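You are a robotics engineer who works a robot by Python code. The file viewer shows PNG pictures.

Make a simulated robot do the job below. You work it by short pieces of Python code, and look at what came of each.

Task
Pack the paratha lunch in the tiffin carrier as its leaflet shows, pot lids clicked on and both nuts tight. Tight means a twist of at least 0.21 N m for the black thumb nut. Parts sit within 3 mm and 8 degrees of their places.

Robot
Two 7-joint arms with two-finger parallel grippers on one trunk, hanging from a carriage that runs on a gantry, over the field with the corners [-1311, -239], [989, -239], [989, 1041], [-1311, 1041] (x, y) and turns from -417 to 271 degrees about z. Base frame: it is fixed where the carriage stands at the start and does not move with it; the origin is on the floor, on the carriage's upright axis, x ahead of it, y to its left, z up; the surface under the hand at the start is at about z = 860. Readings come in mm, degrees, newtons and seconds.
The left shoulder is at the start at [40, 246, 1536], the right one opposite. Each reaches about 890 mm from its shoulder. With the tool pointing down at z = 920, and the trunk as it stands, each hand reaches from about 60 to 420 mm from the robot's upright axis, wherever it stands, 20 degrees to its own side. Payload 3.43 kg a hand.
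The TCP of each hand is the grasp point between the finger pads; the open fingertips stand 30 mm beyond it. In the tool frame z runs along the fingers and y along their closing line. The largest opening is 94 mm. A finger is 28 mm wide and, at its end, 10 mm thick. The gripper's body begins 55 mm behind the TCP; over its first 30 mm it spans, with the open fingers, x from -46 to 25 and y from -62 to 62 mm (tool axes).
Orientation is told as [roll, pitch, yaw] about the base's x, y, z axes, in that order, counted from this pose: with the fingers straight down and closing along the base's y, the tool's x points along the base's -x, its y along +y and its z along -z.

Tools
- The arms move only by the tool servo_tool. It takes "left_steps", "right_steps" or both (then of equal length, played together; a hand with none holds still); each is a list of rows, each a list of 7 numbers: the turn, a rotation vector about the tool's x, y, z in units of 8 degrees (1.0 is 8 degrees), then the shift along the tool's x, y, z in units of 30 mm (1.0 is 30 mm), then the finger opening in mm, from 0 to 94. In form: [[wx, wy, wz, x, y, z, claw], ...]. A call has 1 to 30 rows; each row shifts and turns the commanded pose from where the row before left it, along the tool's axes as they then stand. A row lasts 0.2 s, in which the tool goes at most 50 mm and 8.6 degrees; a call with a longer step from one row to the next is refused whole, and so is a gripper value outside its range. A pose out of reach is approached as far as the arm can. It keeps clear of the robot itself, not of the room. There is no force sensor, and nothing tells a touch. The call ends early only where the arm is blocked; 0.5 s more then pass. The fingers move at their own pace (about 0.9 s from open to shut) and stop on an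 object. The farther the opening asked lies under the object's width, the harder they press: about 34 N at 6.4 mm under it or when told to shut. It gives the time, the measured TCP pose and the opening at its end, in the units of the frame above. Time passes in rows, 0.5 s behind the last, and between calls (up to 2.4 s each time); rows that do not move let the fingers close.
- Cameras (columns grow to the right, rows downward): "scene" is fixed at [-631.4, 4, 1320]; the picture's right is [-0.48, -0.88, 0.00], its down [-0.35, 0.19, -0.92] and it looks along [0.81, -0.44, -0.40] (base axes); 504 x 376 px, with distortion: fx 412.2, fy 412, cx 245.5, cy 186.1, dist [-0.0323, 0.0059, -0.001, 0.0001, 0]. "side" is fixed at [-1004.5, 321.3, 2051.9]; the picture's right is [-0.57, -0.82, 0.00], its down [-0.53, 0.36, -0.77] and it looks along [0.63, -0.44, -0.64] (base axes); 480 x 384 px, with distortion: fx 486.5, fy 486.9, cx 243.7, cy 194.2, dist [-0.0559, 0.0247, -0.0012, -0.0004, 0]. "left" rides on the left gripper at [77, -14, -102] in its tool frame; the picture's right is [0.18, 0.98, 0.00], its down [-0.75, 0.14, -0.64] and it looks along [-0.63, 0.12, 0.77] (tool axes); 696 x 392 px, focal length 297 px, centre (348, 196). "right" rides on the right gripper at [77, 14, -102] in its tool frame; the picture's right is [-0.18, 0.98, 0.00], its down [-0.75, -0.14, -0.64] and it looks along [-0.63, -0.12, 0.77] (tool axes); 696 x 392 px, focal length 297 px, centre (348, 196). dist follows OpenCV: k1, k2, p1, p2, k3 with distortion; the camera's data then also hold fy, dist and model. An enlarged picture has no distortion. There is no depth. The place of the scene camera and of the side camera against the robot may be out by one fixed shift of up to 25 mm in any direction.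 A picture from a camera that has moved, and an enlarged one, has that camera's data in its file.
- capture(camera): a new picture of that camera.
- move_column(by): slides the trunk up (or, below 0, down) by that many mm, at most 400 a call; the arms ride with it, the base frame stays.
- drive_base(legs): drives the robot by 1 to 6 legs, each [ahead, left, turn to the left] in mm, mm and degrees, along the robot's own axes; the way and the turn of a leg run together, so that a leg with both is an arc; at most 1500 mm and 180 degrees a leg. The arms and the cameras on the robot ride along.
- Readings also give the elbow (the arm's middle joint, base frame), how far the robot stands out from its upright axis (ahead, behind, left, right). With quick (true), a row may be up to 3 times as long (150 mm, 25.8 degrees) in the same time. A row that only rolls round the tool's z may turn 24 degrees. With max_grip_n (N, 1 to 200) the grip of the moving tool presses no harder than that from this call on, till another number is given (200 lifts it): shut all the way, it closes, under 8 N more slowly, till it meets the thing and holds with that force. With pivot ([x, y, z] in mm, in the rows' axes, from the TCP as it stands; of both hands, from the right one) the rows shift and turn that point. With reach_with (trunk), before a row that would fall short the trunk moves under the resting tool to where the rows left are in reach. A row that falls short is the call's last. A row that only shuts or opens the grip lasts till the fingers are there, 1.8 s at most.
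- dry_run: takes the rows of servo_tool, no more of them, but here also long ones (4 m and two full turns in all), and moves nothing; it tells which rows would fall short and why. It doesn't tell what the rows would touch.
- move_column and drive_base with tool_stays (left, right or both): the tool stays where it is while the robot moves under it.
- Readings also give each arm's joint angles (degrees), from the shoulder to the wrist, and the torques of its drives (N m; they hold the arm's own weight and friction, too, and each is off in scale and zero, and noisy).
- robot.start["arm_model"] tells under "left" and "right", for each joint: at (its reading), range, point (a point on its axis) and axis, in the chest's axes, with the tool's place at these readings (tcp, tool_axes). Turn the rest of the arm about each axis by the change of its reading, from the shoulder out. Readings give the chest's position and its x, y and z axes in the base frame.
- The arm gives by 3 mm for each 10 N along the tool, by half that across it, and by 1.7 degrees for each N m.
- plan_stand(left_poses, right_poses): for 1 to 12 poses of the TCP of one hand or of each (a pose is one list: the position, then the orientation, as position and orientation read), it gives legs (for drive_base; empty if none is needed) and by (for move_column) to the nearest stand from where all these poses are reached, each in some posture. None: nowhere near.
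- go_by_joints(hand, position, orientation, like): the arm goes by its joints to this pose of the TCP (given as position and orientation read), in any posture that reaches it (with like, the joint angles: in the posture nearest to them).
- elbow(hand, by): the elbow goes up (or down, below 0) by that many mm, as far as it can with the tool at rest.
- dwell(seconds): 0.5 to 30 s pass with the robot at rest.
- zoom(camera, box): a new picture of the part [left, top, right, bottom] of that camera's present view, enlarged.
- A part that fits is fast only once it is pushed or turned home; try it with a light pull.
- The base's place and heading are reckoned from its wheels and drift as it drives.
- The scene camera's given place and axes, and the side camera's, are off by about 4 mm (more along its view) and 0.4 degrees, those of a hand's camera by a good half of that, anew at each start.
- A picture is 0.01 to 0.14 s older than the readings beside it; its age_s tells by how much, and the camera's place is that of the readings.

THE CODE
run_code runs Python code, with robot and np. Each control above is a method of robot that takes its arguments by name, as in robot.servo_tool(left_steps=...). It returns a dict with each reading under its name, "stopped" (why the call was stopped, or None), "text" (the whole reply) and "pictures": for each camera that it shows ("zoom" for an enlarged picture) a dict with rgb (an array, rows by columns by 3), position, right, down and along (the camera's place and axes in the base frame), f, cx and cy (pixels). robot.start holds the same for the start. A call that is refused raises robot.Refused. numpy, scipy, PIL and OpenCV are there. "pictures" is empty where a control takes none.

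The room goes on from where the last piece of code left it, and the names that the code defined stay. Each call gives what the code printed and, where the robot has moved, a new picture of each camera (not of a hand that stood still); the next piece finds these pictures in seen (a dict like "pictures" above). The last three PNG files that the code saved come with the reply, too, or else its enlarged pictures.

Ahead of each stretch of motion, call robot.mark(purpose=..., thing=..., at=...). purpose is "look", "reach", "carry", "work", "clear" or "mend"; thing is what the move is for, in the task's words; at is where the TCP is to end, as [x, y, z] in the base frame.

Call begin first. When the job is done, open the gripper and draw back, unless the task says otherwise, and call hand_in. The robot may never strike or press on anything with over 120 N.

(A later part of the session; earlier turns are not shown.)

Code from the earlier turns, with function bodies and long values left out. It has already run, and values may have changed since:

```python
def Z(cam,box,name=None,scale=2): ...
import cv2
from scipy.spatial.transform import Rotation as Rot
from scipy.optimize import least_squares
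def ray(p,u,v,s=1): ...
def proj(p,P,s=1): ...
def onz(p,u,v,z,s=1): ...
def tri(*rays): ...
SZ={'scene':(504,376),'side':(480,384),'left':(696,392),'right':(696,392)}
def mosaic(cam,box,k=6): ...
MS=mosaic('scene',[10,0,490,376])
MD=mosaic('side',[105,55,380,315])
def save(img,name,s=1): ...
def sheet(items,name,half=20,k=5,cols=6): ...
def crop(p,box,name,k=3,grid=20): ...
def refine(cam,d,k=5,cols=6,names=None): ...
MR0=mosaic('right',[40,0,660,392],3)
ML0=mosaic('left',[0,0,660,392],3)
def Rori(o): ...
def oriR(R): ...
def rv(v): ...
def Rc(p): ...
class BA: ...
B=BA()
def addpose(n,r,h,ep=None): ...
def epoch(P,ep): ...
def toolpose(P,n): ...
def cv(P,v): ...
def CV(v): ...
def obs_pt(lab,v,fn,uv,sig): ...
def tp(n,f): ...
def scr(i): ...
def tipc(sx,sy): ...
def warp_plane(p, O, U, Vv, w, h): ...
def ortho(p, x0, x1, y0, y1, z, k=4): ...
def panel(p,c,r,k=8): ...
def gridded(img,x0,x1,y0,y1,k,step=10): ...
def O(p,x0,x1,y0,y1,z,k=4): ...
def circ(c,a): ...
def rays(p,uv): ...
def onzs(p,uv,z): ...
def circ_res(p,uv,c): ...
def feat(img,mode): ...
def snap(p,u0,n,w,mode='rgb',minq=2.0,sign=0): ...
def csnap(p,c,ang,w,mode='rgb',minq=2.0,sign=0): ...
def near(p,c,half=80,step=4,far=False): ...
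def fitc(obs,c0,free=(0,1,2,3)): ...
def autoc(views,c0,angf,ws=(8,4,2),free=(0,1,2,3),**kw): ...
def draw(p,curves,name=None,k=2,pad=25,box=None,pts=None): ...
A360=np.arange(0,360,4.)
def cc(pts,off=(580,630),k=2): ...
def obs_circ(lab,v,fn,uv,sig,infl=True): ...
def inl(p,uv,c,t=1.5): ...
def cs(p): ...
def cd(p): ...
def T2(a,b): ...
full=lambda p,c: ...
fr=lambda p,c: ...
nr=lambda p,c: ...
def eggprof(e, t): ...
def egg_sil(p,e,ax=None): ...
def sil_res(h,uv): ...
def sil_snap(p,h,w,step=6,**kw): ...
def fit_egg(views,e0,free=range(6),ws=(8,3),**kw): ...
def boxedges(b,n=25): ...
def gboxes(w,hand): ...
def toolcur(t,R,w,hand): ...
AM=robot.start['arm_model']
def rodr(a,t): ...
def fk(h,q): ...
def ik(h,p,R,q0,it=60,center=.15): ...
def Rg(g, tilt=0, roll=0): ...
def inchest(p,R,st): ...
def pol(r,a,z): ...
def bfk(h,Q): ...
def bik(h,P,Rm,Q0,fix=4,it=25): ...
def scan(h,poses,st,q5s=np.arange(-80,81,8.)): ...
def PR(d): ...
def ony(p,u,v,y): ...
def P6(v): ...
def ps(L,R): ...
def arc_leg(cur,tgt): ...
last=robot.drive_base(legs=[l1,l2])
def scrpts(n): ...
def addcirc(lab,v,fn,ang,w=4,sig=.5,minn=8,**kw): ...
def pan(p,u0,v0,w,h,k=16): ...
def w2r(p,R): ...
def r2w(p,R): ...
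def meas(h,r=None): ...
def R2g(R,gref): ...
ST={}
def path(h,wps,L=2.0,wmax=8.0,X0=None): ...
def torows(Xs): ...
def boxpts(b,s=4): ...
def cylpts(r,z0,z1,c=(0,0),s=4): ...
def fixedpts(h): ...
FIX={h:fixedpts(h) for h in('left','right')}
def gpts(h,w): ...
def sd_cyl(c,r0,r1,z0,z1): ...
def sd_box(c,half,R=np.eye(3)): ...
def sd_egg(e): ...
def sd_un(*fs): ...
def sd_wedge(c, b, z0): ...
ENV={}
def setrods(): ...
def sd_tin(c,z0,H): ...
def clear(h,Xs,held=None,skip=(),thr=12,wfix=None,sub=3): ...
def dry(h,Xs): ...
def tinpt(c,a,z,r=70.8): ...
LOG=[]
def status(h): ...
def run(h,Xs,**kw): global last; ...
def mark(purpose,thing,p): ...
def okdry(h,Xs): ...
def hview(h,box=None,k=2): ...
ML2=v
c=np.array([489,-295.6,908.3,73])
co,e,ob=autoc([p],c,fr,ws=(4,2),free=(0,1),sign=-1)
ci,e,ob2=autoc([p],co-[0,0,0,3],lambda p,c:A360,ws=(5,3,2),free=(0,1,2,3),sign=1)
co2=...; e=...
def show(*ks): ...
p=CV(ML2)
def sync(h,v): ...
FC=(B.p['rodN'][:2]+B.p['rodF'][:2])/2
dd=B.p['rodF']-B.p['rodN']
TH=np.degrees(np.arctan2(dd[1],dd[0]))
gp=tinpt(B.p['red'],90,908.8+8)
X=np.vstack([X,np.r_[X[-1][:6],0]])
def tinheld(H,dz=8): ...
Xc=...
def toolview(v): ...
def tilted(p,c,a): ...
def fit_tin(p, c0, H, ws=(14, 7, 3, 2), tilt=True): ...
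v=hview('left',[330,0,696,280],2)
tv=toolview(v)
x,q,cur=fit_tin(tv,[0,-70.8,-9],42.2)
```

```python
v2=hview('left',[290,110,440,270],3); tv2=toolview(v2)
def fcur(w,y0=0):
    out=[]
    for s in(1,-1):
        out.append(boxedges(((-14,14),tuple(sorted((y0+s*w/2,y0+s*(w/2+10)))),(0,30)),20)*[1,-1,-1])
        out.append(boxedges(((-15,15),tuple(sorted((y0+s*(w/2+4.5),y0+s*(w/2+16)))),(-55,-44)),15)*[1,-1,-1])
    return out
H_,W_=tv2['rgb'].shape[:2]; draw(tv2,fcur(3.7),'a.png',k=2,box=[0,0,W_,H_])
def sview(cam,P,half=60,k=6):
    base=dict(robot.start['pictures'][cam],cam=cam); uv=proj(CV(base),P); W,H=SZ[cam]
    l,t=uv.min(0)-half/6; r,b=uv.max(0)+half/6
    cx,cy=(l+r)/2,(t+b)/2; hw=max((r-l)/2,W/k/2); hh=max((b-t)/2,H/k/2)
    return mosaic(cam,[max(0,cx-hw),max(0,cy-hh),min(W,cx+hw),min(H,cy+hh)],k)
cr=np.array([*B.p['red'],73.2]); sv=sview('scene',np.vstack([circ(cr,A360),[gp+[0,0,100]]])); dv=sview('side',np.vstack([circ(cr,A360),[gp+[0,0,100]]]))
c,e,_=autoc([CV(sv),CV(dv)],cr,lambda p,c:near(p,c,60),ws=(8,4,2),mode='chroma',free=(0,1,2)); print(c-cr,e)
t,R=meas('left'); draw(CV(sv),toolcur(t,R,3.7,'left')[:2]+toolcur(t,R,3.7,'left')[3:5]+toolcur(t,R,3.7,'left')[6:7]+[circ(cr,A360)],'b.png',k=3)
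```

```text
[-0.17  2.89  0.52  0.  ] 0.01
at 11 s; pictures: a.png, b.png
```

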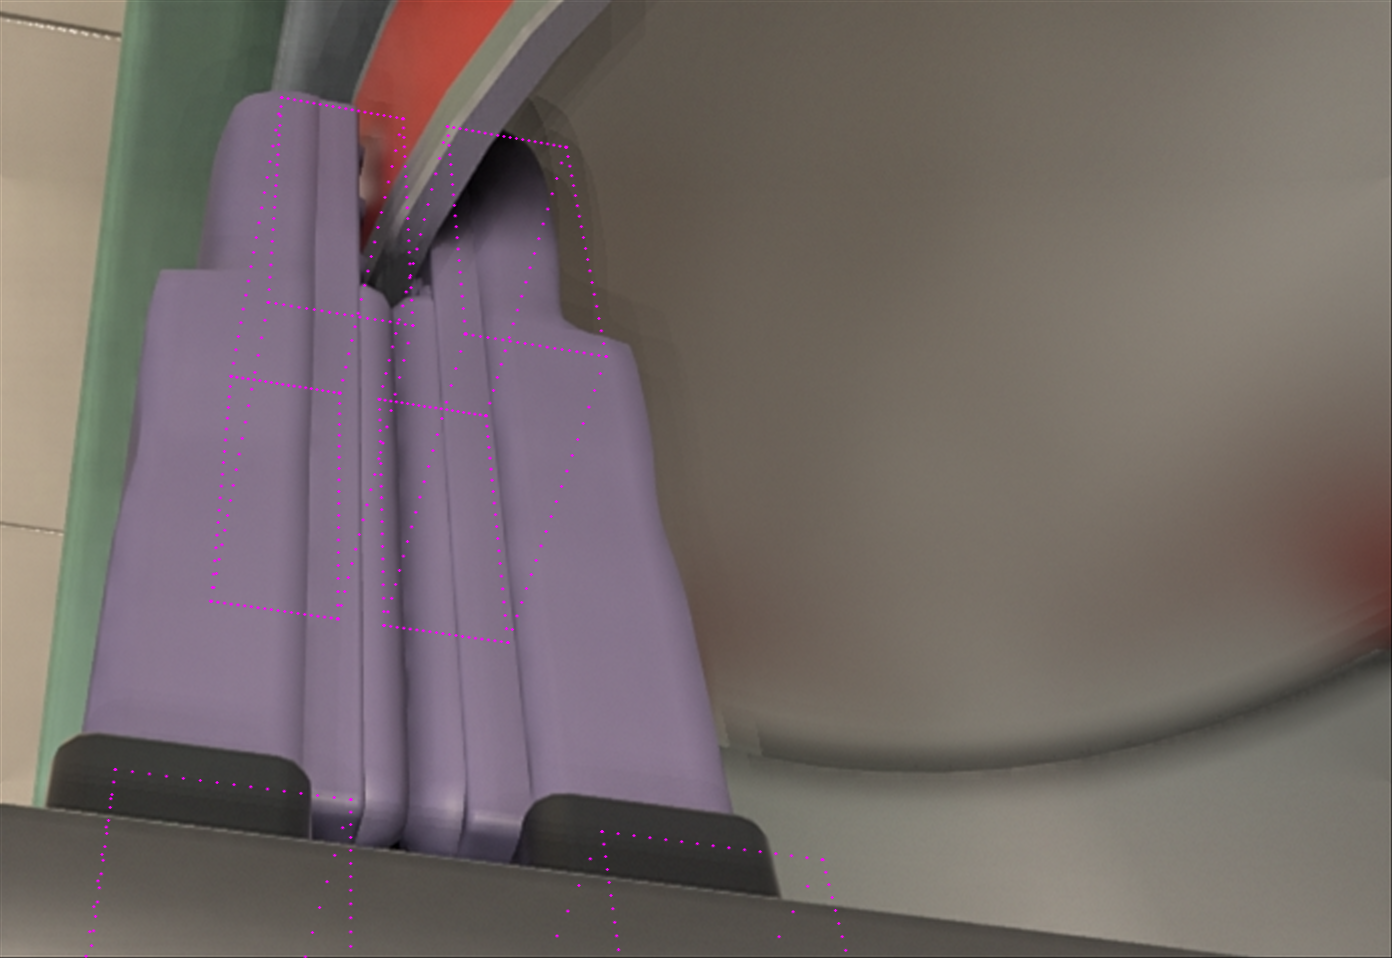

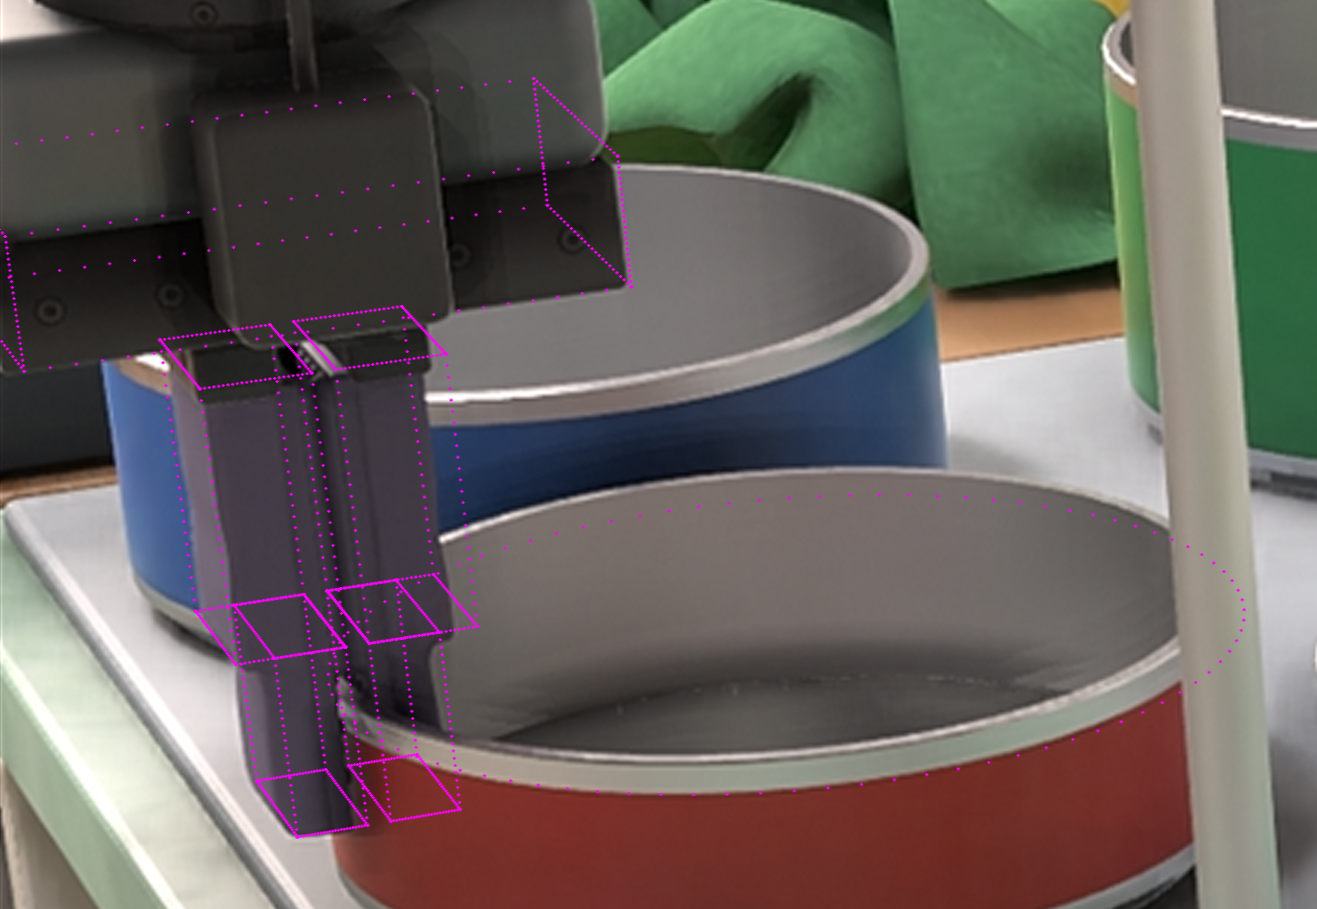

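```python
ST['left'][:3]=[488.7,-226.3,918.7]
Xc=path('left',[dict(d=[0,0,25],v=20),dict(p=[405,-162,950],g=-2),dict(p=pol(155,90,945)+[22,0,0],g=TH),dict(p=pol(68+26,90,933),v=30)],L=3)
clear('left',Xc,tinheld(42.2,9.5)-[0,2.9,0],skip=('red',),thr=25,wfix=4)
mark('carry','red tin',pol(68,90,916)); run('left',Xc)
fz=np.vstack([circ([*FC,860,95],A360),circ([*FC,930,95],A360)+[0,25,0]])
sv=sview('scene',fz); dv=sview('side',fz); save(sv['rgb'],'a.png',1.6); save(dv['rgb'],'b.png',1.6)
```

```text
rows 12 clear: held-trays 1.3@920, held-rodF 6.6@933, held-rodN 6.6@933, held-table 9.1@920, held-base 12.3@933, held-blue 19.3@920, tip-trays 23.0@920, held-cover 23.4@920
left t 13.6 at [ 274.86 -222.25  932.1 ] err [-0.33  0.14 -0.9 ] rot err [ 0.09 -0.11  0.09] w 3.6 q [ -8.  16. -57. 100. -14. -82. -33.] elbow [ 546.    3. 1205.] chest 1536.0 stopped None
at 14 s; pictures: scene, left, side, a.png, b.png
```

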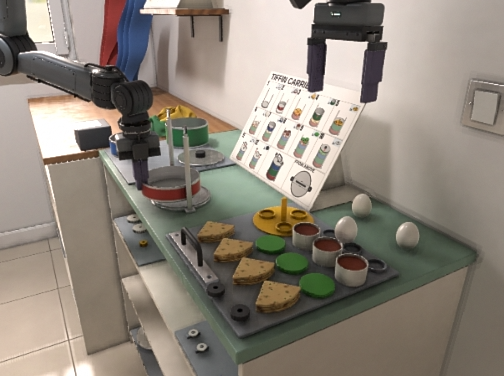

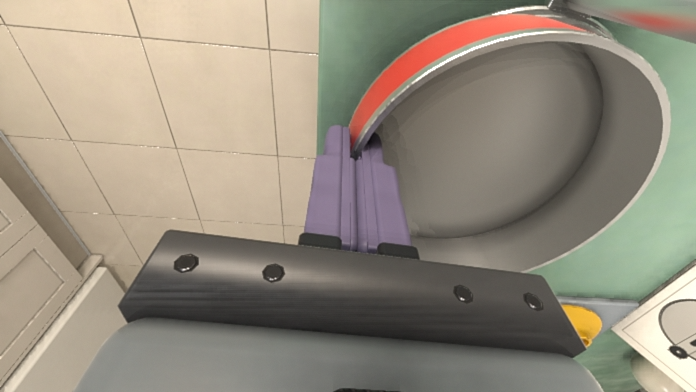

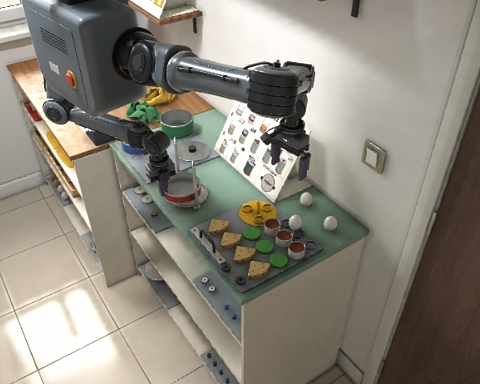

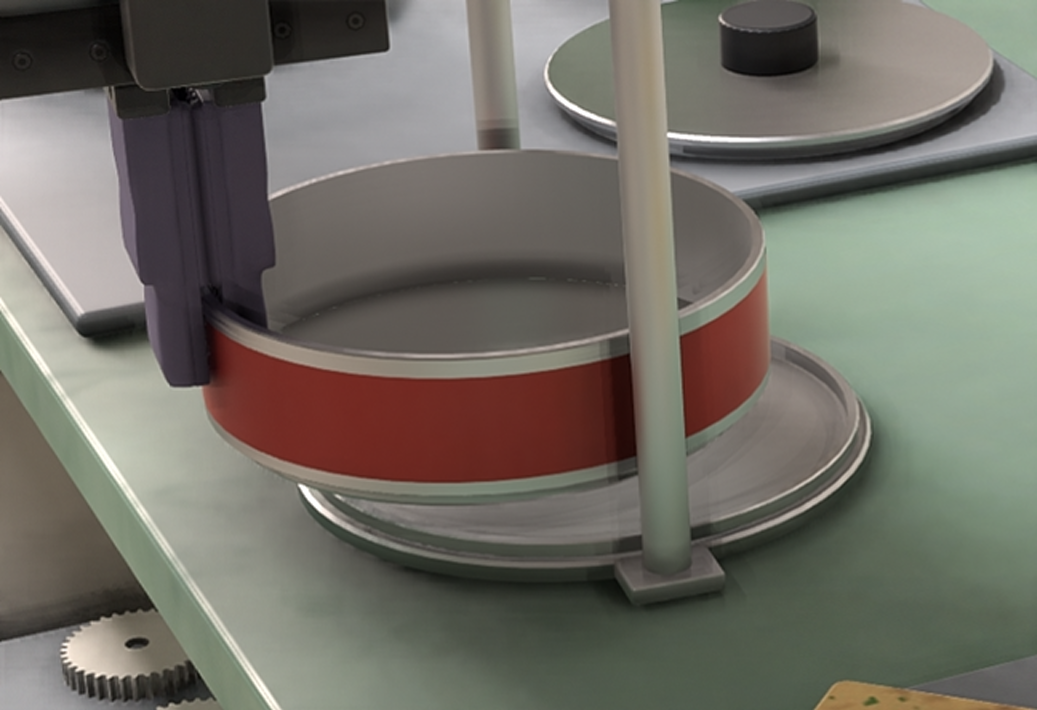

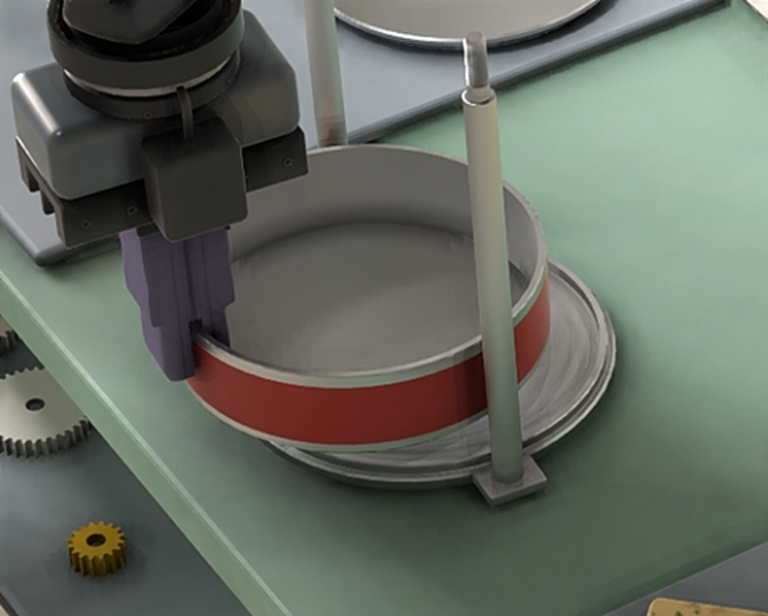

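```python
S=CV(MS); D=CV(MD)
def fit_tinw(ps,c0,H,ws=(10,5,2),tilt=True,half=70,bb=True):
    x=np.r_[c0,0,0].astype(float)
    cs=[(-5.2,73.2,lambda q,c:near(q,c,half,2),dict(mode='chroma',minq=6))]+([(-H+9.8,73.2,lambda q,c:near(q,c,half,2),dict(mode='chroma',minq=6))] if bb else [])+[(0,73,lambda q,c:near(q,c,80,3,far=True),dict(minq=3))]
    for it,w in enumerate(ws):
        ob=[]
        for p in ps:
            q=tilted(p,x[:3],x[3:])
            for j,(dz,r,af,kw) in enumerate(cs):
                c=[x[0],x[1],x[2]+dz,r]; ob.append((p,dz,r,csnap(q,c,af(q,c),w if dz else min(w,2.5),**kw)))
        def f(y): return np.concatenate([circ_res(tilted(p,y[:3],y[3:]),uv,[y[0],y[1],y[2]+dz,r])*(1 if dz else (.3 if it else .02)) for p,dz,r,uv in ob if len(uv)]+[y[3:]/(1 if tilt and it>0 else .01)])
        x=least_squares(f,x,loss='cauchy',f_scale=.4).x
    print('tin',x,'n',[len(o[3]) for o in ob],'res',np.round(np.median(np.abs(f(x))),2)); return x
def uvw(P): # frame coordinates
    return rv([0,0,-TH])[:2,:2]@(np.array(P[:2])-FC)
x=fit_tinw([CV(sv),CV(dv)],pol(26,90,923.5),42.2); print(uvw(x))
v=hview('left',[330,0,696,280],2); xt,q,cur=fit_tin(toolview(v),[0.5,-67.9,-9.5],42.2)
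t,R=meas('left'); Pw=t+R@(xt[:3]*[1,-1,-1]); print('via hand',Pw,uvw(Pw))
co,e,_=autoc([S,D],[*FC,869,73],lambda p,c:near(p,c,75,3,far=True),ws=(3,2)); print('ring outer far',co,uvw(co),e)
ci,e,_=autoc([S,D],co-[0,0,0,3],full,ws=(2,1.5)); print('ring inner',ci,uvw(ci),e)
cf,e,_=autoc([S,D],[*co[:2],864,70],lambda p,c:near(p,c,60,3,far=True),ws=(4,2),free=(2,)); print('floor',cf,e)
draw(S,[circ([*FC,869,73],A360),circ([*FC,869,70],A360),circ(cf,A360)],'a.png',k=3.5)
draw(D,[circ([*FC,869,73],A360),circ([*FC,869,70],A360),circ(cf,A360)],'b.png',k=4)
```

```text
tin [ 266.47 -291.37  922.76    0.51    0.47] n [65, 66, 30, 60, 64, 25] res 0.18
[-1.43 24.49]
tin [  0.45 -68.99  -8.95   0.45   0.27] n [39, 40, 52] res 0.23
via hand [ 268.19 -290.91  923.03] [ 0.24 25.12]
ring outer far [ 265.37 -315.63  868.43   73.11] [0.02 0.24] 0.29
ring inner [ 265.11 -315.63  868.96   70.  ] [-0.24  0.21] 0.1
floor [ 265.37 -315.63  864.38   70.  ] 0.23
at 14 s; pictures: a.png, b.png
```

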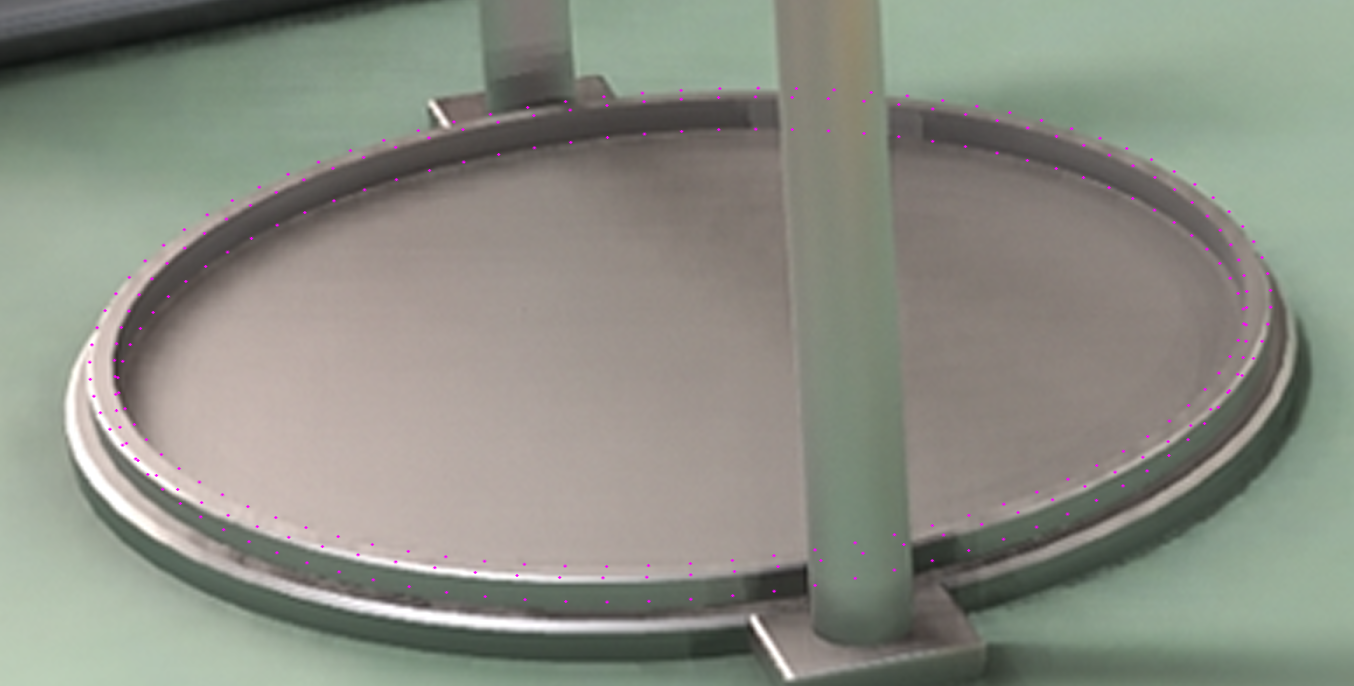

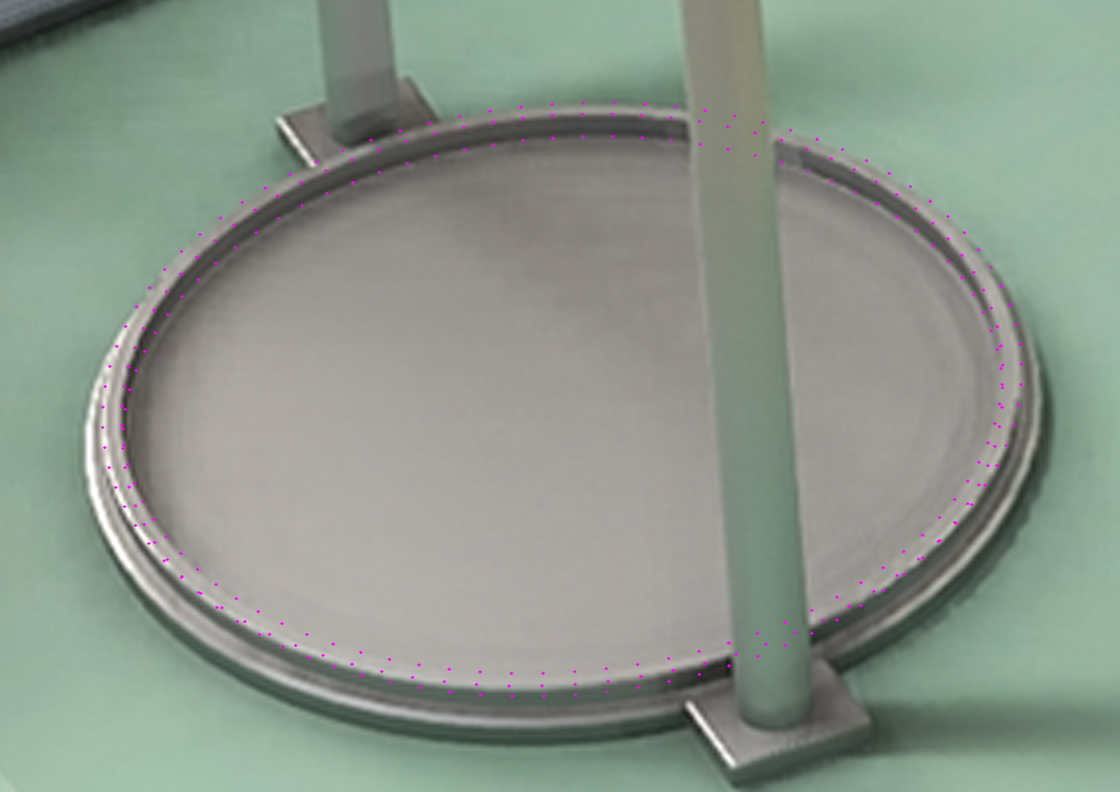

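```python
x0=fit_tinw([S,D],[*B.p['red'][:2],909],42.2); print('bias check',x0[:3]-[*B.p['red'][:2],B.p['red'][2]+5.2])
def rod_edges(p,c,r,zs,w=8,**kw):
    d=np.array(c[:2])-p['position'][:2]; L=np.linalg.norm(d); d/=L; n=np.array([-d[1],d[0]]); out=[]
    for s in(1,-1):
        P=np.array([[*(c[:2]+s*n*r),z] for z in zs]); u=proj(p,P); t=proj(p,P+[0,0,1])-u; t/=np.linalg.norm(t,axis=1)[:,None]
        nn=np.stack([t[:,1],-t[:,0]],1); uv=snap(p,u,nn,w,**kw)
        if len(uv)<3: out.append((np.nan,0,0)); continue
        dr=rays(p,uv)[:,:2]; off=(dr@n)/np.linalg.norm(dr,axis=1)*L; out.append((np.median(off),np.std(off),len(off)))
    return n,out
p=CV(v); n,o=rod_edges(p,B.p['rodF'],6,np.arange(880,960,2.),w=12); print(n,o,'centre off',(o[0][0]+o[1][0])/2*n)
draw(p,[circ([*B.p['rodF'][:2],z,6],A360[::3]) for z in(880,900,920,940,960)]+[circ([*FC,868.5,73],A360)],'a.png',k=3,box=[330,0,730,200])
```

```text
tin [ 487.92 -297.2   909.03    0.02    0.07] n [63, 63, 46, 71, 71, 42] res 0.07
bias check [-0.36  0.18 -0.03]
[ 1.   -0.08] [(nan, 0, 0), (np.float64(-5.136554209943784), np.float64(1.1162420830124098), 12)] centre off [nan nan]
at 14 s; pictures: a.png
```

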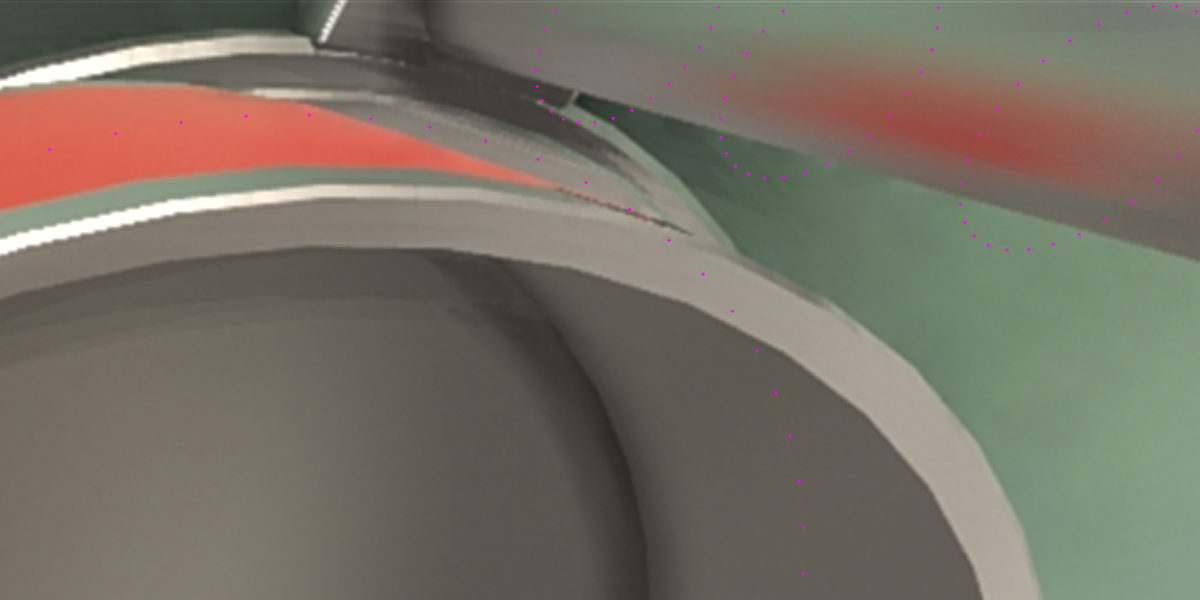

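```python
def retarget(h,Pc,Pt,dR=np.eye(3)):
    # tool state that takes the held point Pc to Pt and turns the held thing by dR (world)
    x=ST[h]; R=dR@Rg(*x[3:6]); p=np.array(Pt,float)+dR@(x[:3]-np.array(Pc,float)); g=R2g(R,x[3]); return dict(p=p,g=g[0],t=g[1],r=g[2])
RC=np.array([265.3,-315.6])
tg=retarget('left',[x[0]+.1,x[1],x[2]],[*RC,906.0],rv([-.45,-.35,0])); print(tg)
X=path('left',[dict(tg,p=tg['p']+[0,0,13],v=14),dict(tg,v=6)],L=1.5)
mark('carry','red tin',tg['p']); run('left',X)
sv=sview('scene',fz); dv=sview('side',fz); save(sv['rgb'],'a.png',1.6)
x=fit_tinw([CV(sv),CV(dv)],[*RC,906.5],42.2); print(uvw(x))
```

```text
{'p': array([ 273.86, -246.54,  915.75]), 'g': np.float64(-6.018915506368273), 't': np.float64(0.39526289402316495), 'r': np.float64(-0.4108161656364255)}
left t 15.2 at [ 274.   -247.05  915.4 ] err [ 0.14 -0.51 -0.35] rot err [ 0.21 -0.03  0.09] w 3.6 q [ -6.  14. -56.  94. -15. -79. -34.] elbow [ 533.  -18. 1200.] chest 1535.9 stopped None
tin [ 265.07 -315.33  906.17    0.08    0.36] n [66, 66, 39, 60, 66, 20] res 0.2
[-0.31  0.51]
at 15 s; pictures: scene, left, side, a.png
```

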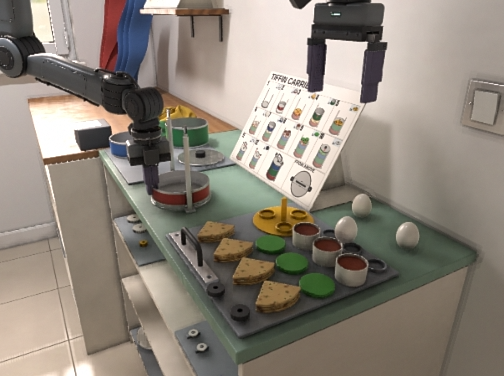

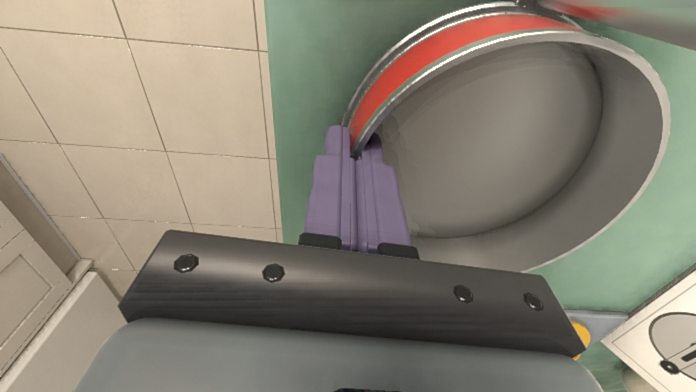

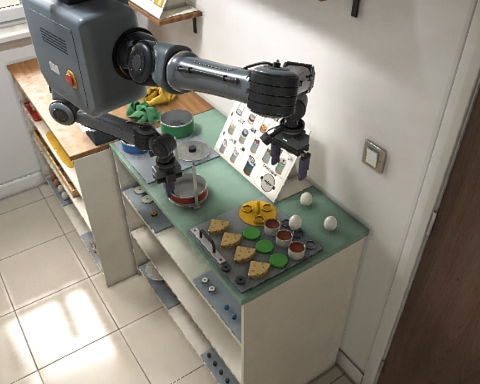

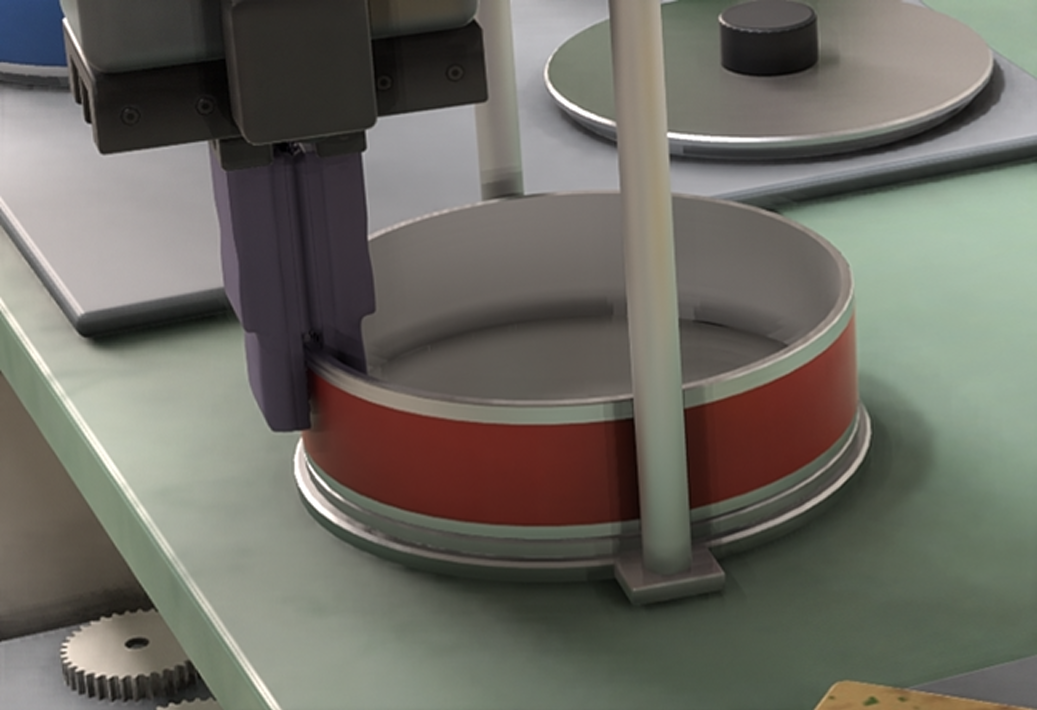

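```python
ENV['red']=sd_tin(RC,864,42.2)
gg=tinpt(B.p['green'],90,941.2+8)
X=path('left',[dict(d=[0,0,40],v=25),dict(p=[420,-235,1000],g=0,t=0,r=0,w=30),dict(p=gg+[0,0,55])],L=3,X0=np.r_[ST['left'][:6],24])
X=np.vstack([ST['left'],X]); clear('left',X[1:],thr=30)
if okdry('left',X):
    mark('clear','red tin',X[-1]); run('left',X)
sv=sview('scene',fz); dv=sview('side',fz); x=fit_tinw([CV(sv),CV(dv)],[*RC,906],42.2); print(uvw(x)); RED=x.copy()
cf,e,_=autoc([CV(sv),CV(dv)],[*x[:2],871,70],lambda p,c:near(p,c,45,3,far=True),ws=(6,3),free=(2,)); print('floor',cf,e)
draw(CV(dv),[circ(cf,A360),circ([*x[:3],70],A360)],'a.png',k=3)
```

```text
rows 15 clear: tip-red 8.2@938, fin-red 13.9@917, tip-base 20.1@917, tip-table 28.0@917, body-rodF 28.8@970
left t 19.3 at [ 662.21 -417.43 1004.  ] err [-0.79  0.61 -0.2 ] rot err [ 0.1  -0.1   0.17] w 29.7 q [  5.  -0.  23.  89. -32. -94. -91.] elbow [ 504.  -99. 1206.] chest 1536.0 stopped None
tin [ 264.98 -315.5   906.16    0.07    0.2 ] n [66, 66, 42, 66, 67, 29] res 0.19
[-0.39  0.33]
floor [ 264.98 -315.5   868.31   70.  ] 1.13
at 19 s; pictures: scene, left, side, a.png
```

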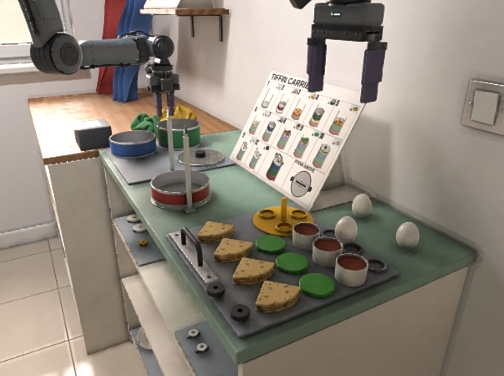

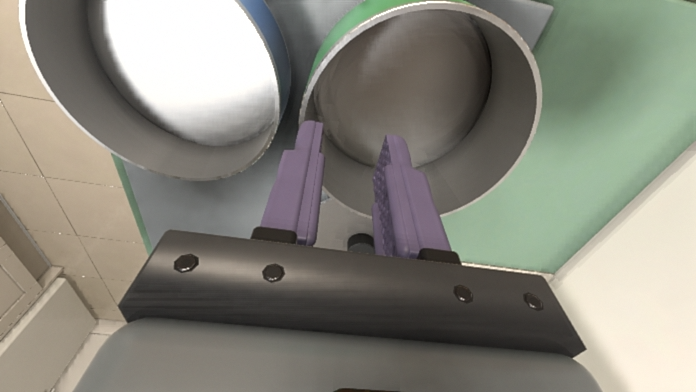

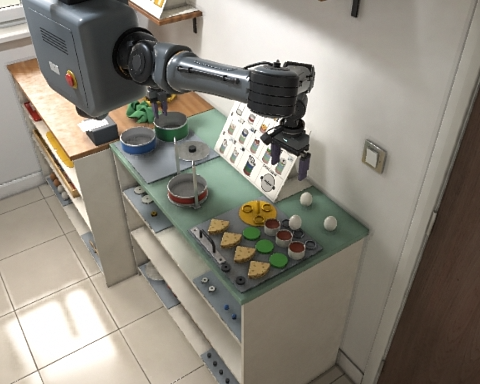

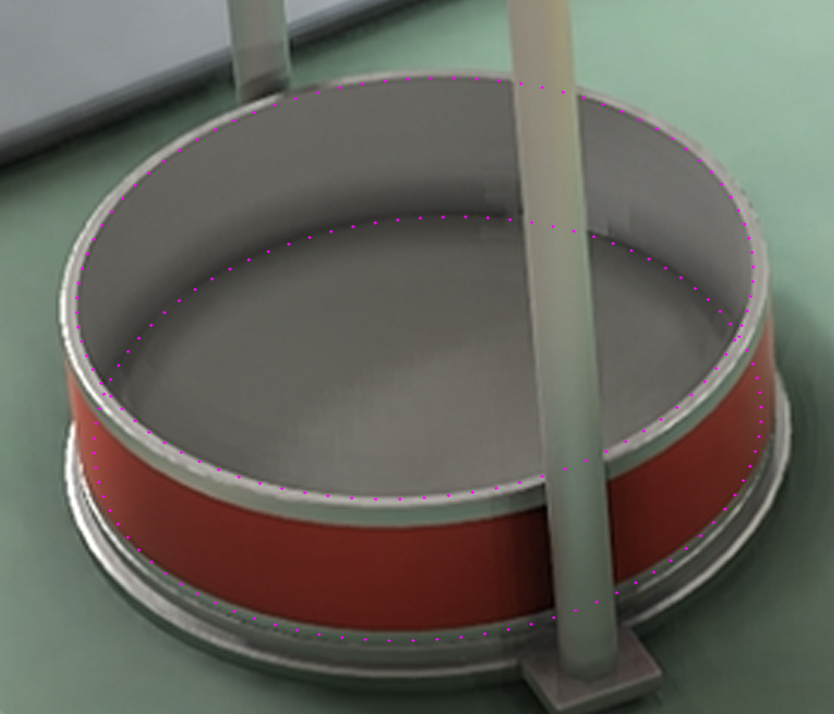

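```python
def chestT(r=None):
    r=r or last; return r2w(r['chest position'],np.array(r['chest axes']).T)
def simq(h,Xs,q0=None,gain=0.0,r=None):
    c,Rch=chestT(r); q=np.array(last[h+'_joint angles'] if q0 is None else q0,float); rg=np.array(AM[h]['range']); out=[q.copy()]; errs=[0]
    mid=rg.mean(1); half=(rg[:,1]-rg[:,0])/2
    for a,b in zip(Xs,Xs[1:]):
        for s in(.25,.5,.75,1,1):
            x=a+(b-a)*s; p=Rch.T@(x[:3]-c); R=Rch.T@Rg(*x[3:6])
            t,Rt,pts,axs=fk(h,q); e=np.r_[(p-t)/300,Rot.from_matrix(R@Rt.T).as_rotvec()]
            J=np.vstack([np.cross(axs,t-pts).T/300,axs.T]); u=(q-mid)/half
            Wi=np.diag(1/(1+30*np.maximum(np.abs(u)-.8,0)))
            Jp=Wi@J.T@np.linalg.inv(J@Wi@J.T+1e-5*np.eye(6))
            q=np.clip(q+np.degrees(Jp@e+(np.eye(7)-Jp@J)@(-gain*u-.15*np.sign(u)*np.maximum(np.abs(u)-.85,0))),rg[:,0],rg[:,1])
        out.append(q.copy()); errs.append(np.linalg.norm(e)*300)
    return np.array(out),np.array(errs)
def armclear(h,Q,names=('rodN','rodF','leaflet','wall')):
    c,Rch=chestT(); best={}
    for q in Q:
        t,R,pts,axs=fk(h,q); pts=pts@Rch.T+c; axs=axs@Rch.T; s=np.linspace(0,1,12)[:,None]; u=np.linspace(-1,1,5)[:,None]
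        P=np.vstack([pts[3]+s*(pts[4]-pts[3]),pts[4]+u*axs[4]*22,pts[4]+s*(pts[5]-pts[4])])
        for n in names: best[n]=min(best.get(n,999),ENV[n](P).min()-52)
    print('forearm',{k:round(v) for k,v in best.items() if v<80},'q end',np.round(Q[-1]),'elbow',np.round(pts[3]))
LL=[l for l in LOG if l[0]=='left']
for g_ in(0,.005,.02):
    for a,b in zip(LL,LL[1:]):
        Q,e=simq('left',np.linspace(a[1],b[1],12),a[2]['left_joint angles'],g_); print(g_,np.round(Q[-1]-b[2]['left_joint angles']))
p,R=meas('right'); ST['right']=np.array([*p,*R2g(R,100),94])
S=CV(MS); D=CV(MD)
save(np.vstack([O(S,-250,110,-370,-250,882.6,4),O(D,-250,110,-370,-250,882.6,4)]),'a.png')
```

```text
0 [-0. -0.  0. -0.  1.  0. -1.]
0 [ 0.  0. -1.  0.  1.  0. -1.]
0 [ 0.  0. -1.  0.  0. -0.  0.]
0 [  2.  -0.   3.  -2. -13.  -0.  10.]
0.005 [ 0.  0. -0. -0. -1.  0.  1.]
0.005 [ 0.  0. -1.  0. -1.  0.  1.]
0.005 [ 0.  0. -1.  0. -1.  0.  1.]
0.005 [  2.  -0.   3.  -2. -13.  -0.  10.]
0.02 [ 2.  3. -2. -1. -4.  1.  6.]
0.02 [ 1.  0. -0.  0. -5.  0.  5.]
0.02 [ 1.  1. -1. -0. -4.  0.  4.]
0.02 [  2.  -0.   3.  -2. -13.  -0.  10.]
at 19 s; pictures: a.png
```

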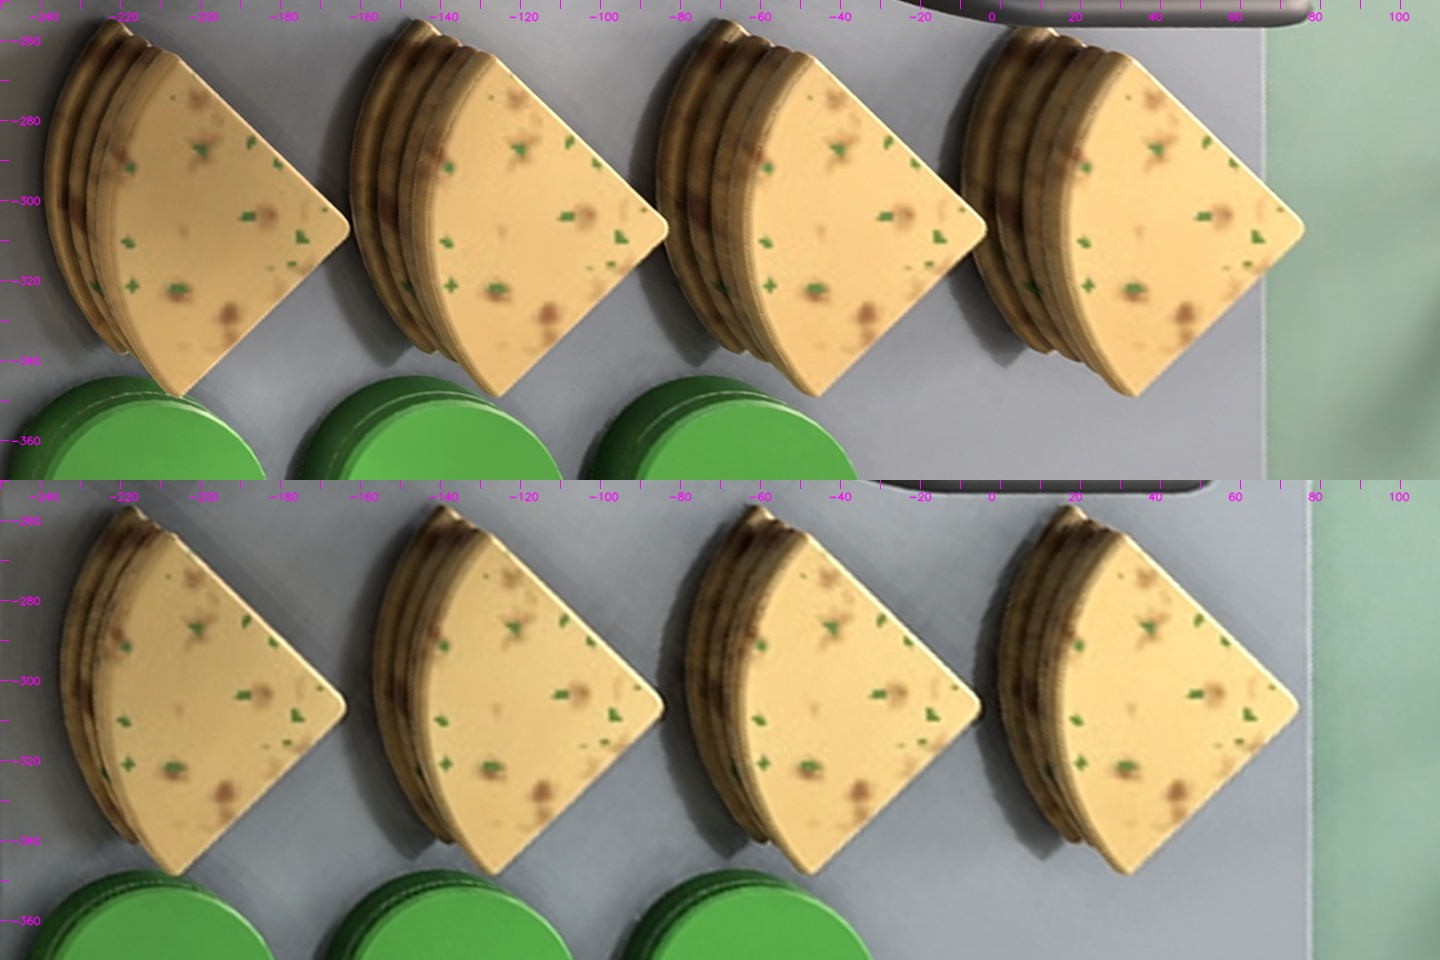

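```python
# paratha frame: origin in the middle of the top face, +a from apex to arc
sp0=np.array([(201,149),(251,143),(278,164),(129,168),(248,216),(302,237),(128,242),(132,286),(178,289),(292,265)],float)
spw=np.stack([sp0[:,0]/4-250,-250-sp0[:,1]/4],1); P4=np.array([-193.2,-306.9])
SP=np.c_[-(spw-P4),np.zeros(len(spw))]
def parR(x): return rv([x[4],x[5],0])@rv([0,0,x[3]])
def par_obs(p,x,rad=3.0,vis=None):
    k=6; R=parR(x); O_=np.array(x[:3])+R@[-35,-48,0]
    im=warp_plane(p,O_,R[:,0]/k,R[:,1]/k,70*k,96*k).astype(np.float32)
    g=cv2.GaussianBlur((im[...,1]-im[...,0])/(im.sum(2)+20),(0,0),1.5); out={}
    yy,xx=np.mgrid[0:g.shape[0],0:g.shape[1]]; bg=np.median(g[36*k:60*k,20*k:50*k])
    for i,s in enumerate(SP):
        c=(s[:2]+[35,48])*k
        for r_ in(rad,3.0):
            m=(xx-c[0])**2+(yy-c[1])**2<(r_*k)**2; pk=g[m].max()
            w=np.maximum(g-(bg+pk)/2,0)*m
            if pk-bg<.08 or w.sum()==0: break
            c=np.array([(w*xx).sum(),(w*yy).sum()])/w.sum()
        else:
            ring=((xx-c[0])**2+(yy-c[1])**2<(4*k)**2)
            if (w>0).sum()<14*k*k and np.median(g[ring])<bg+.06 and np.median(im[ring][:,0]-im[ring][:,2])>15: out[i]=proj(p,O_+R[:,0]*c[0]/k+R[:,1]*c[1]/k)[0]
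    return out
def fit_par(ps,x0,sig=(20,20,5,20,.01,.01),rads=(5,3),quiet=False):
    x0=np.array(x0,float); x=x0.copy()
    for rad in rads:
        ob=[(p,par_obs(p,x,rad)) for p in ps]
        def f(y): return np.concatenate([(proj(p,y[:3]+SP[list(o)]@parR(y).T)-np.array(list(o.values()))).ravel()/.5 for p,o in ob if o]+[(y-x0)/sig])
        x=least_squares(f,x,loss='cauchy',f_scale=2).x
    if not quiet: print('par',x,'n',[len(o) for p,o in ob],'res',np.round(np.median(np.abs(f(x)[:-6]))*.5,2) if len(f(x))>6 else None)
    return x,ob
PAR={}
for it in range(2):
    acc=[[] for _ in SP]
    for i in range(4):
        x,ob=fit_par([S,D],[P4[0]+79.5*(3-i),P4[1],882.8,180,0,0],quiet=it==0); PAR[i+1]=x
        for p,o in ob:
            for j,uv in o.items(): acc[j].append(parR(x).T@(onzs(p,uv,x[2])[0]-x[:3]))
    SP=np.array([np.median(a,0) if a else s for a,s in zip(acc,SP)]); SP[:,2]=0
print(SP[:,:2].T)
def parout(x,dz=0):
    a=np.radians(np.linspace(-41.5,41.5,30)); arc=np.c_[65.5*np.cos(a)-35.5,65.5*np.sin(a),0*a]; s=np.linspace(0,1,20)[:,None]; ap=np.array([-30.5,0,0])
    return x[:3]+(np.vstack([arc,ap+s*(arc[0]-ap),ap+s*(arc[-1]-ap)])+[0,0,dz])@parR(x).T
draw(S,[parout(PAR[i]) for i in(3,4)]+[parout(PAR[i],-16) for i in(3,4)],'a.png',k=3)
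def parheld(b,dz=25):
    # b=+1: the arc lies toward tool +y
    o=parout(np.array([0,0,0,90.*b,0,0])); return np.vstack([o+[0,0,dz+k] for k in(0,5,10,16)])
g1=np.r_[PAR[1][:2],882.8+25]
X1=path('right',[dict(p=g1+[-25,-15,130],g=90,w=74),dict(p=g1+[0,0,45],w=72,v=35)],L=3); clear('right',X1); Q,e=simq('right',X1); armclear('right',Q); print(okdry('right',X1))
for b,g,gp_ in((135,45,90),(225,135,90),(315,225,90),(45,135,270),(45,-45,90),(225,315,270)):
    for via in('front','back','top'):
        T=pol(35.5,b,937); x0=np.r_[g1,gp_,0,0,60]
        if via=='top': w=[dict(d=[0,0,60]),dict(p=[120,-310,1125]),dict(p=pol(35.5,b,1125),g=g+TH),dict(p=T)]
        else:
            s=1 if via=='front' else -1
            w=[dict(d=[0,0,60]),dict(p=pol(170,180-s*48,975)),dict(p=pol(115,s*90,965),g=g+TH),dict(p=pol(35.5,b,960)),dict(p=T)]
        X=path('right',w,L=2,X0=x0); q0=Q[-1].copy(); q0[6]-=gp_-90
        print('b',b,'g',g,via,end=': '); clear('right',X,parheld(1 if gp_==270 else -1),skip=('par1','trays','red','table'),thr=15,sub=2); Qq,e=simq('right',np.vstack([np.r_[X1[-1][:3],gp_,0,0,60],X]),q0); print('     err',round(e.max()),'maxq7',np.round(np.abs(Qq[:,6]).max()),end=' '); armclear('right',Qq)
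```

```text
par [  41.29 -304.91  885.36  179.73   -0.     -0.  ] n [7, 7] res 0.05
par [ -37.98 -304.79  885.53  179.77    0.      0.  ] n [8, 7] res 0.06
par [-117.15 -304.79  885.52  179.8     0.     -0.  ] n [9, 8] res 0.08
par [-196.12 -305.01  885.32  179.78   -0.      0.  ] n [9, 9] res 0.19
[[  6.72  -5.73 -12.86  24.23  -5.03 -18.19  24.62  23.6   12.21 -16.2 ]
 [-19.55 -21.3  -16.22 -14.77  -2.8    2.58   3.83  14.43  14.99   9.35]]
rows 12 clear: 
forearm {} q end [-66. 147.  19. 128. -22. -40. 172.] elbow [-126. -434. 1627.]
right hand would fall short: row 6, 7, 8, 9, 10, 11, 12 (row 6: joint 1, 2 at its end (1 is at the shoulder); short by 8.0 mm and 0.0 degrees; another posture of the arm reaches the last pose; with reach_with the robot looks for a place from which the rows are in reach)
False
b 135 g 45 front: rows 17 clear: tip-par2 3.2@913, plug-rodN 7.3@937, held-par2 9.8@913, held-rodN 10.8@937, held-handle 13.3@957
     err 1107 maxq7 172.0 forearm {'rodN': 16, 'rodF': 68} q end [-11.  12. -45.  99.  -8. -83. 115.] elbow [ -57. -100. 1202.]
b 135 g 45 back: rows 17 clear: cam-rodF 2.9@962, tip-par2 3.2@914, plug-rodN 7.2@941, body-rodN 9.3@960, held-par2 9.8@914, held-rodN 10.8@941
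     err 686 maxq7 172.0 forearm {} q end [-66. 147.  57. 121. -84.   7. 172.] elbow [-113. -435. 1642.]
b 135 g 45 top: rows 18 clear: tip-par2 3.2@914, held-rodN 6.7@1116, plug-rodN 7.3@937, held-par2 9.8@914
     err 1253 maxq7 172.0 forearm {} q end [ -66.  -23.  -76.  144.    5. -115.  172.] elbow [ 110.  163. 1407.]
b 225 g 135 front: rows 16 clear: tip-par2 3.2@914, body-rodN 9.1@960, held-par2 9.8@914, held-rodN 10.8@941, held-handle 12.6@957
     err 591 maxq7 172.0 forearm {} q end [-66. 147.  41. 118. -37. -34. 163.] elbow [-117. -435. 1635.]
b 225 g 135 back: rows 15 clear: cam-rodN 0.5@961, tip-par2 3.2@913, held-par2 9.8@913, held-rodN 10.8@937
     err 436 maxq7 172.0 forearm {} q end [-66. 147.  39. 121. -36. -33. 163.] elbow [-118. -435. 1634.]
b 225 g 135 top: rows 17 clear: tip-par2 3.2@913, held-rodN 4.9@1114, held-par2 9.8@913
     err 437 maxq7 172.0 forearm {} q end [-66. 147.  38. 121. -36. -33. 163.] elbow [-118. -435. 1634.]
b 315 g 225 front: rows 28 clear: tip-par2 3.2@913, cam-rodN 3.3@963, plug-rodF 7.2@941, body-rodF 8.5@960, held-par2 9.8@913, held-rodF 10.8@941, held-handle 13.0@957
     err 738 maxq7 172.0 forearm {'rodN': 68, 'rodF': 27} q end [  -7.  -12.  -40.   81.   65.  -75. -144.] elbow [  87. -101. 1209.]
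b 315 g 225 back: rows 26 clear: tip-par2 3.2@914, plug-rodF 7.3@937, held-par2 9.8@914, held-rodF 10.8@937
     err 473 maxq7 172.0 forearm {} q end [-66. 147.  42. 120. -39. -31.  78.] elbow [-117. -435. 1635.]
b 315 g 225 top: rows 28 clear: tip-par2 3.2@914, plug-rodF 7.3@937, held-par2 9.8@914, held-rodF 10.8@937, held-rodN 13.5@1125
     err 472 maxq7 172.0 forearm {} q end [-66. 147.  42. 120. -39. -31.  78.] elbow [-117. -435. 1635.]
b 45 g 135 front: rows 28 clear: tip-par2 3.2@914, plug-rodF 7.3@937, held-par2 9.8@914, held-rodF 10.8@937, held-handle 12.7@957
     err 783 maxq7 172.0 forearm {'rodN': 14} q end [170. 147. 127. 103.  14. -92.  10.] elbow [-168. -127. 1240.]
b 45 g 135 back: rows 29 clear: tip-par2 3.2@914, plug-rodF 7.2@941, body-rodF 8.6@960, held-par2 9.8@914, held-rodF 10.8@941, cam-rodN 13.8@964
     err 500 maxq7 172.0 forearm {} q end [-66. 147.  49. 128. -58. -38. 172.] elbow [-115. -435. 1638.]
b 45 g 135 top: rows 29 clear: tip-par2 3.2@914, plug-rodF 7.3@984, held-par2 9.8@914, held-rodF 10.8@1074, held-rodN 13.5@1125
     err 502 maxq7 172.0 forearm {} q end [-66. 147.  49. 128. -58. -38. 172.] elbow [-115. -435. 1638.]
b 45 g -45 front: rows 28 clear: cam-rodF -0.0@961, tip-par2 3.2@914, held-par2 9.8@914, held-rodF 10.8@937, held-handle 12.7@957
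     err 1234 maxq7 172.0 forearm {'rodN': 25} q end [170. 147. 121. 102.  36. -93. 172.] elbow [-167. -123. 1239.]
b 45 g -45 back: rows 29 clear: tip-par2 3.2@914, body-rodF 8.6@960, held-par2 9.8@914, held-rodF 10.8@941
     err 751 maxq7 172.0 forearm {'rodN': 28, 'rodF': 29} q end [ -8.  -1. -53.  88.  50. -81. 155.] elbow [  23.  -99. 1198.]
b 45 g -45 top: rows 29 clear: tip-par2 3.2@914, held-par2 9.8@914, held-rodF 10.8@1074, held-rodN 13.5@1125
     err 947 maxq7 172.0 forearm {'rodF': 67} q end [ 170.  134.  101.  128.   -6. -104.  172.] elbow [-228. -132. 1283.]
b 225 g 315 front: rows 16 clear: tip-par2 3.2@914, plug-rodN 7.2@941, body-rodN 9.1@960, held-par2 9.8@914, held-rodN 10.8@941, held-handle 12.6@957, cam-rodF 14.7@964
     err 721 maxq7 149.0 forearm {} q end [ -66.  147.   22.  144.   84. -115. -137.] elbow [-125. -434. 1628.]
b 225 g 315 back: rows 15 clear: tip-par2 3.2@913, plug-rodN 7.3@937, held-par2 9.8@913, held-rodN 10.8@937
     err 437 maxq7 23.0 forearm {} q end [-66. 147.  38. 121. -36. -33. -17.] elbow [-118. -435. 1633.]
b 225 g 315 top: rows 17 clear: tip-par2 3.2@913, held-rodN 4.9@1114, plug-rodN 7.3@980, held-par2 9.8@913
     err 437 maxq7 20.0 forearm {} q end [-66. 147.  38. 121. -36. -33. -17.] elbow [-118. -435. 1633.]
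at 19 s; pictures: scene, side, a.png
```

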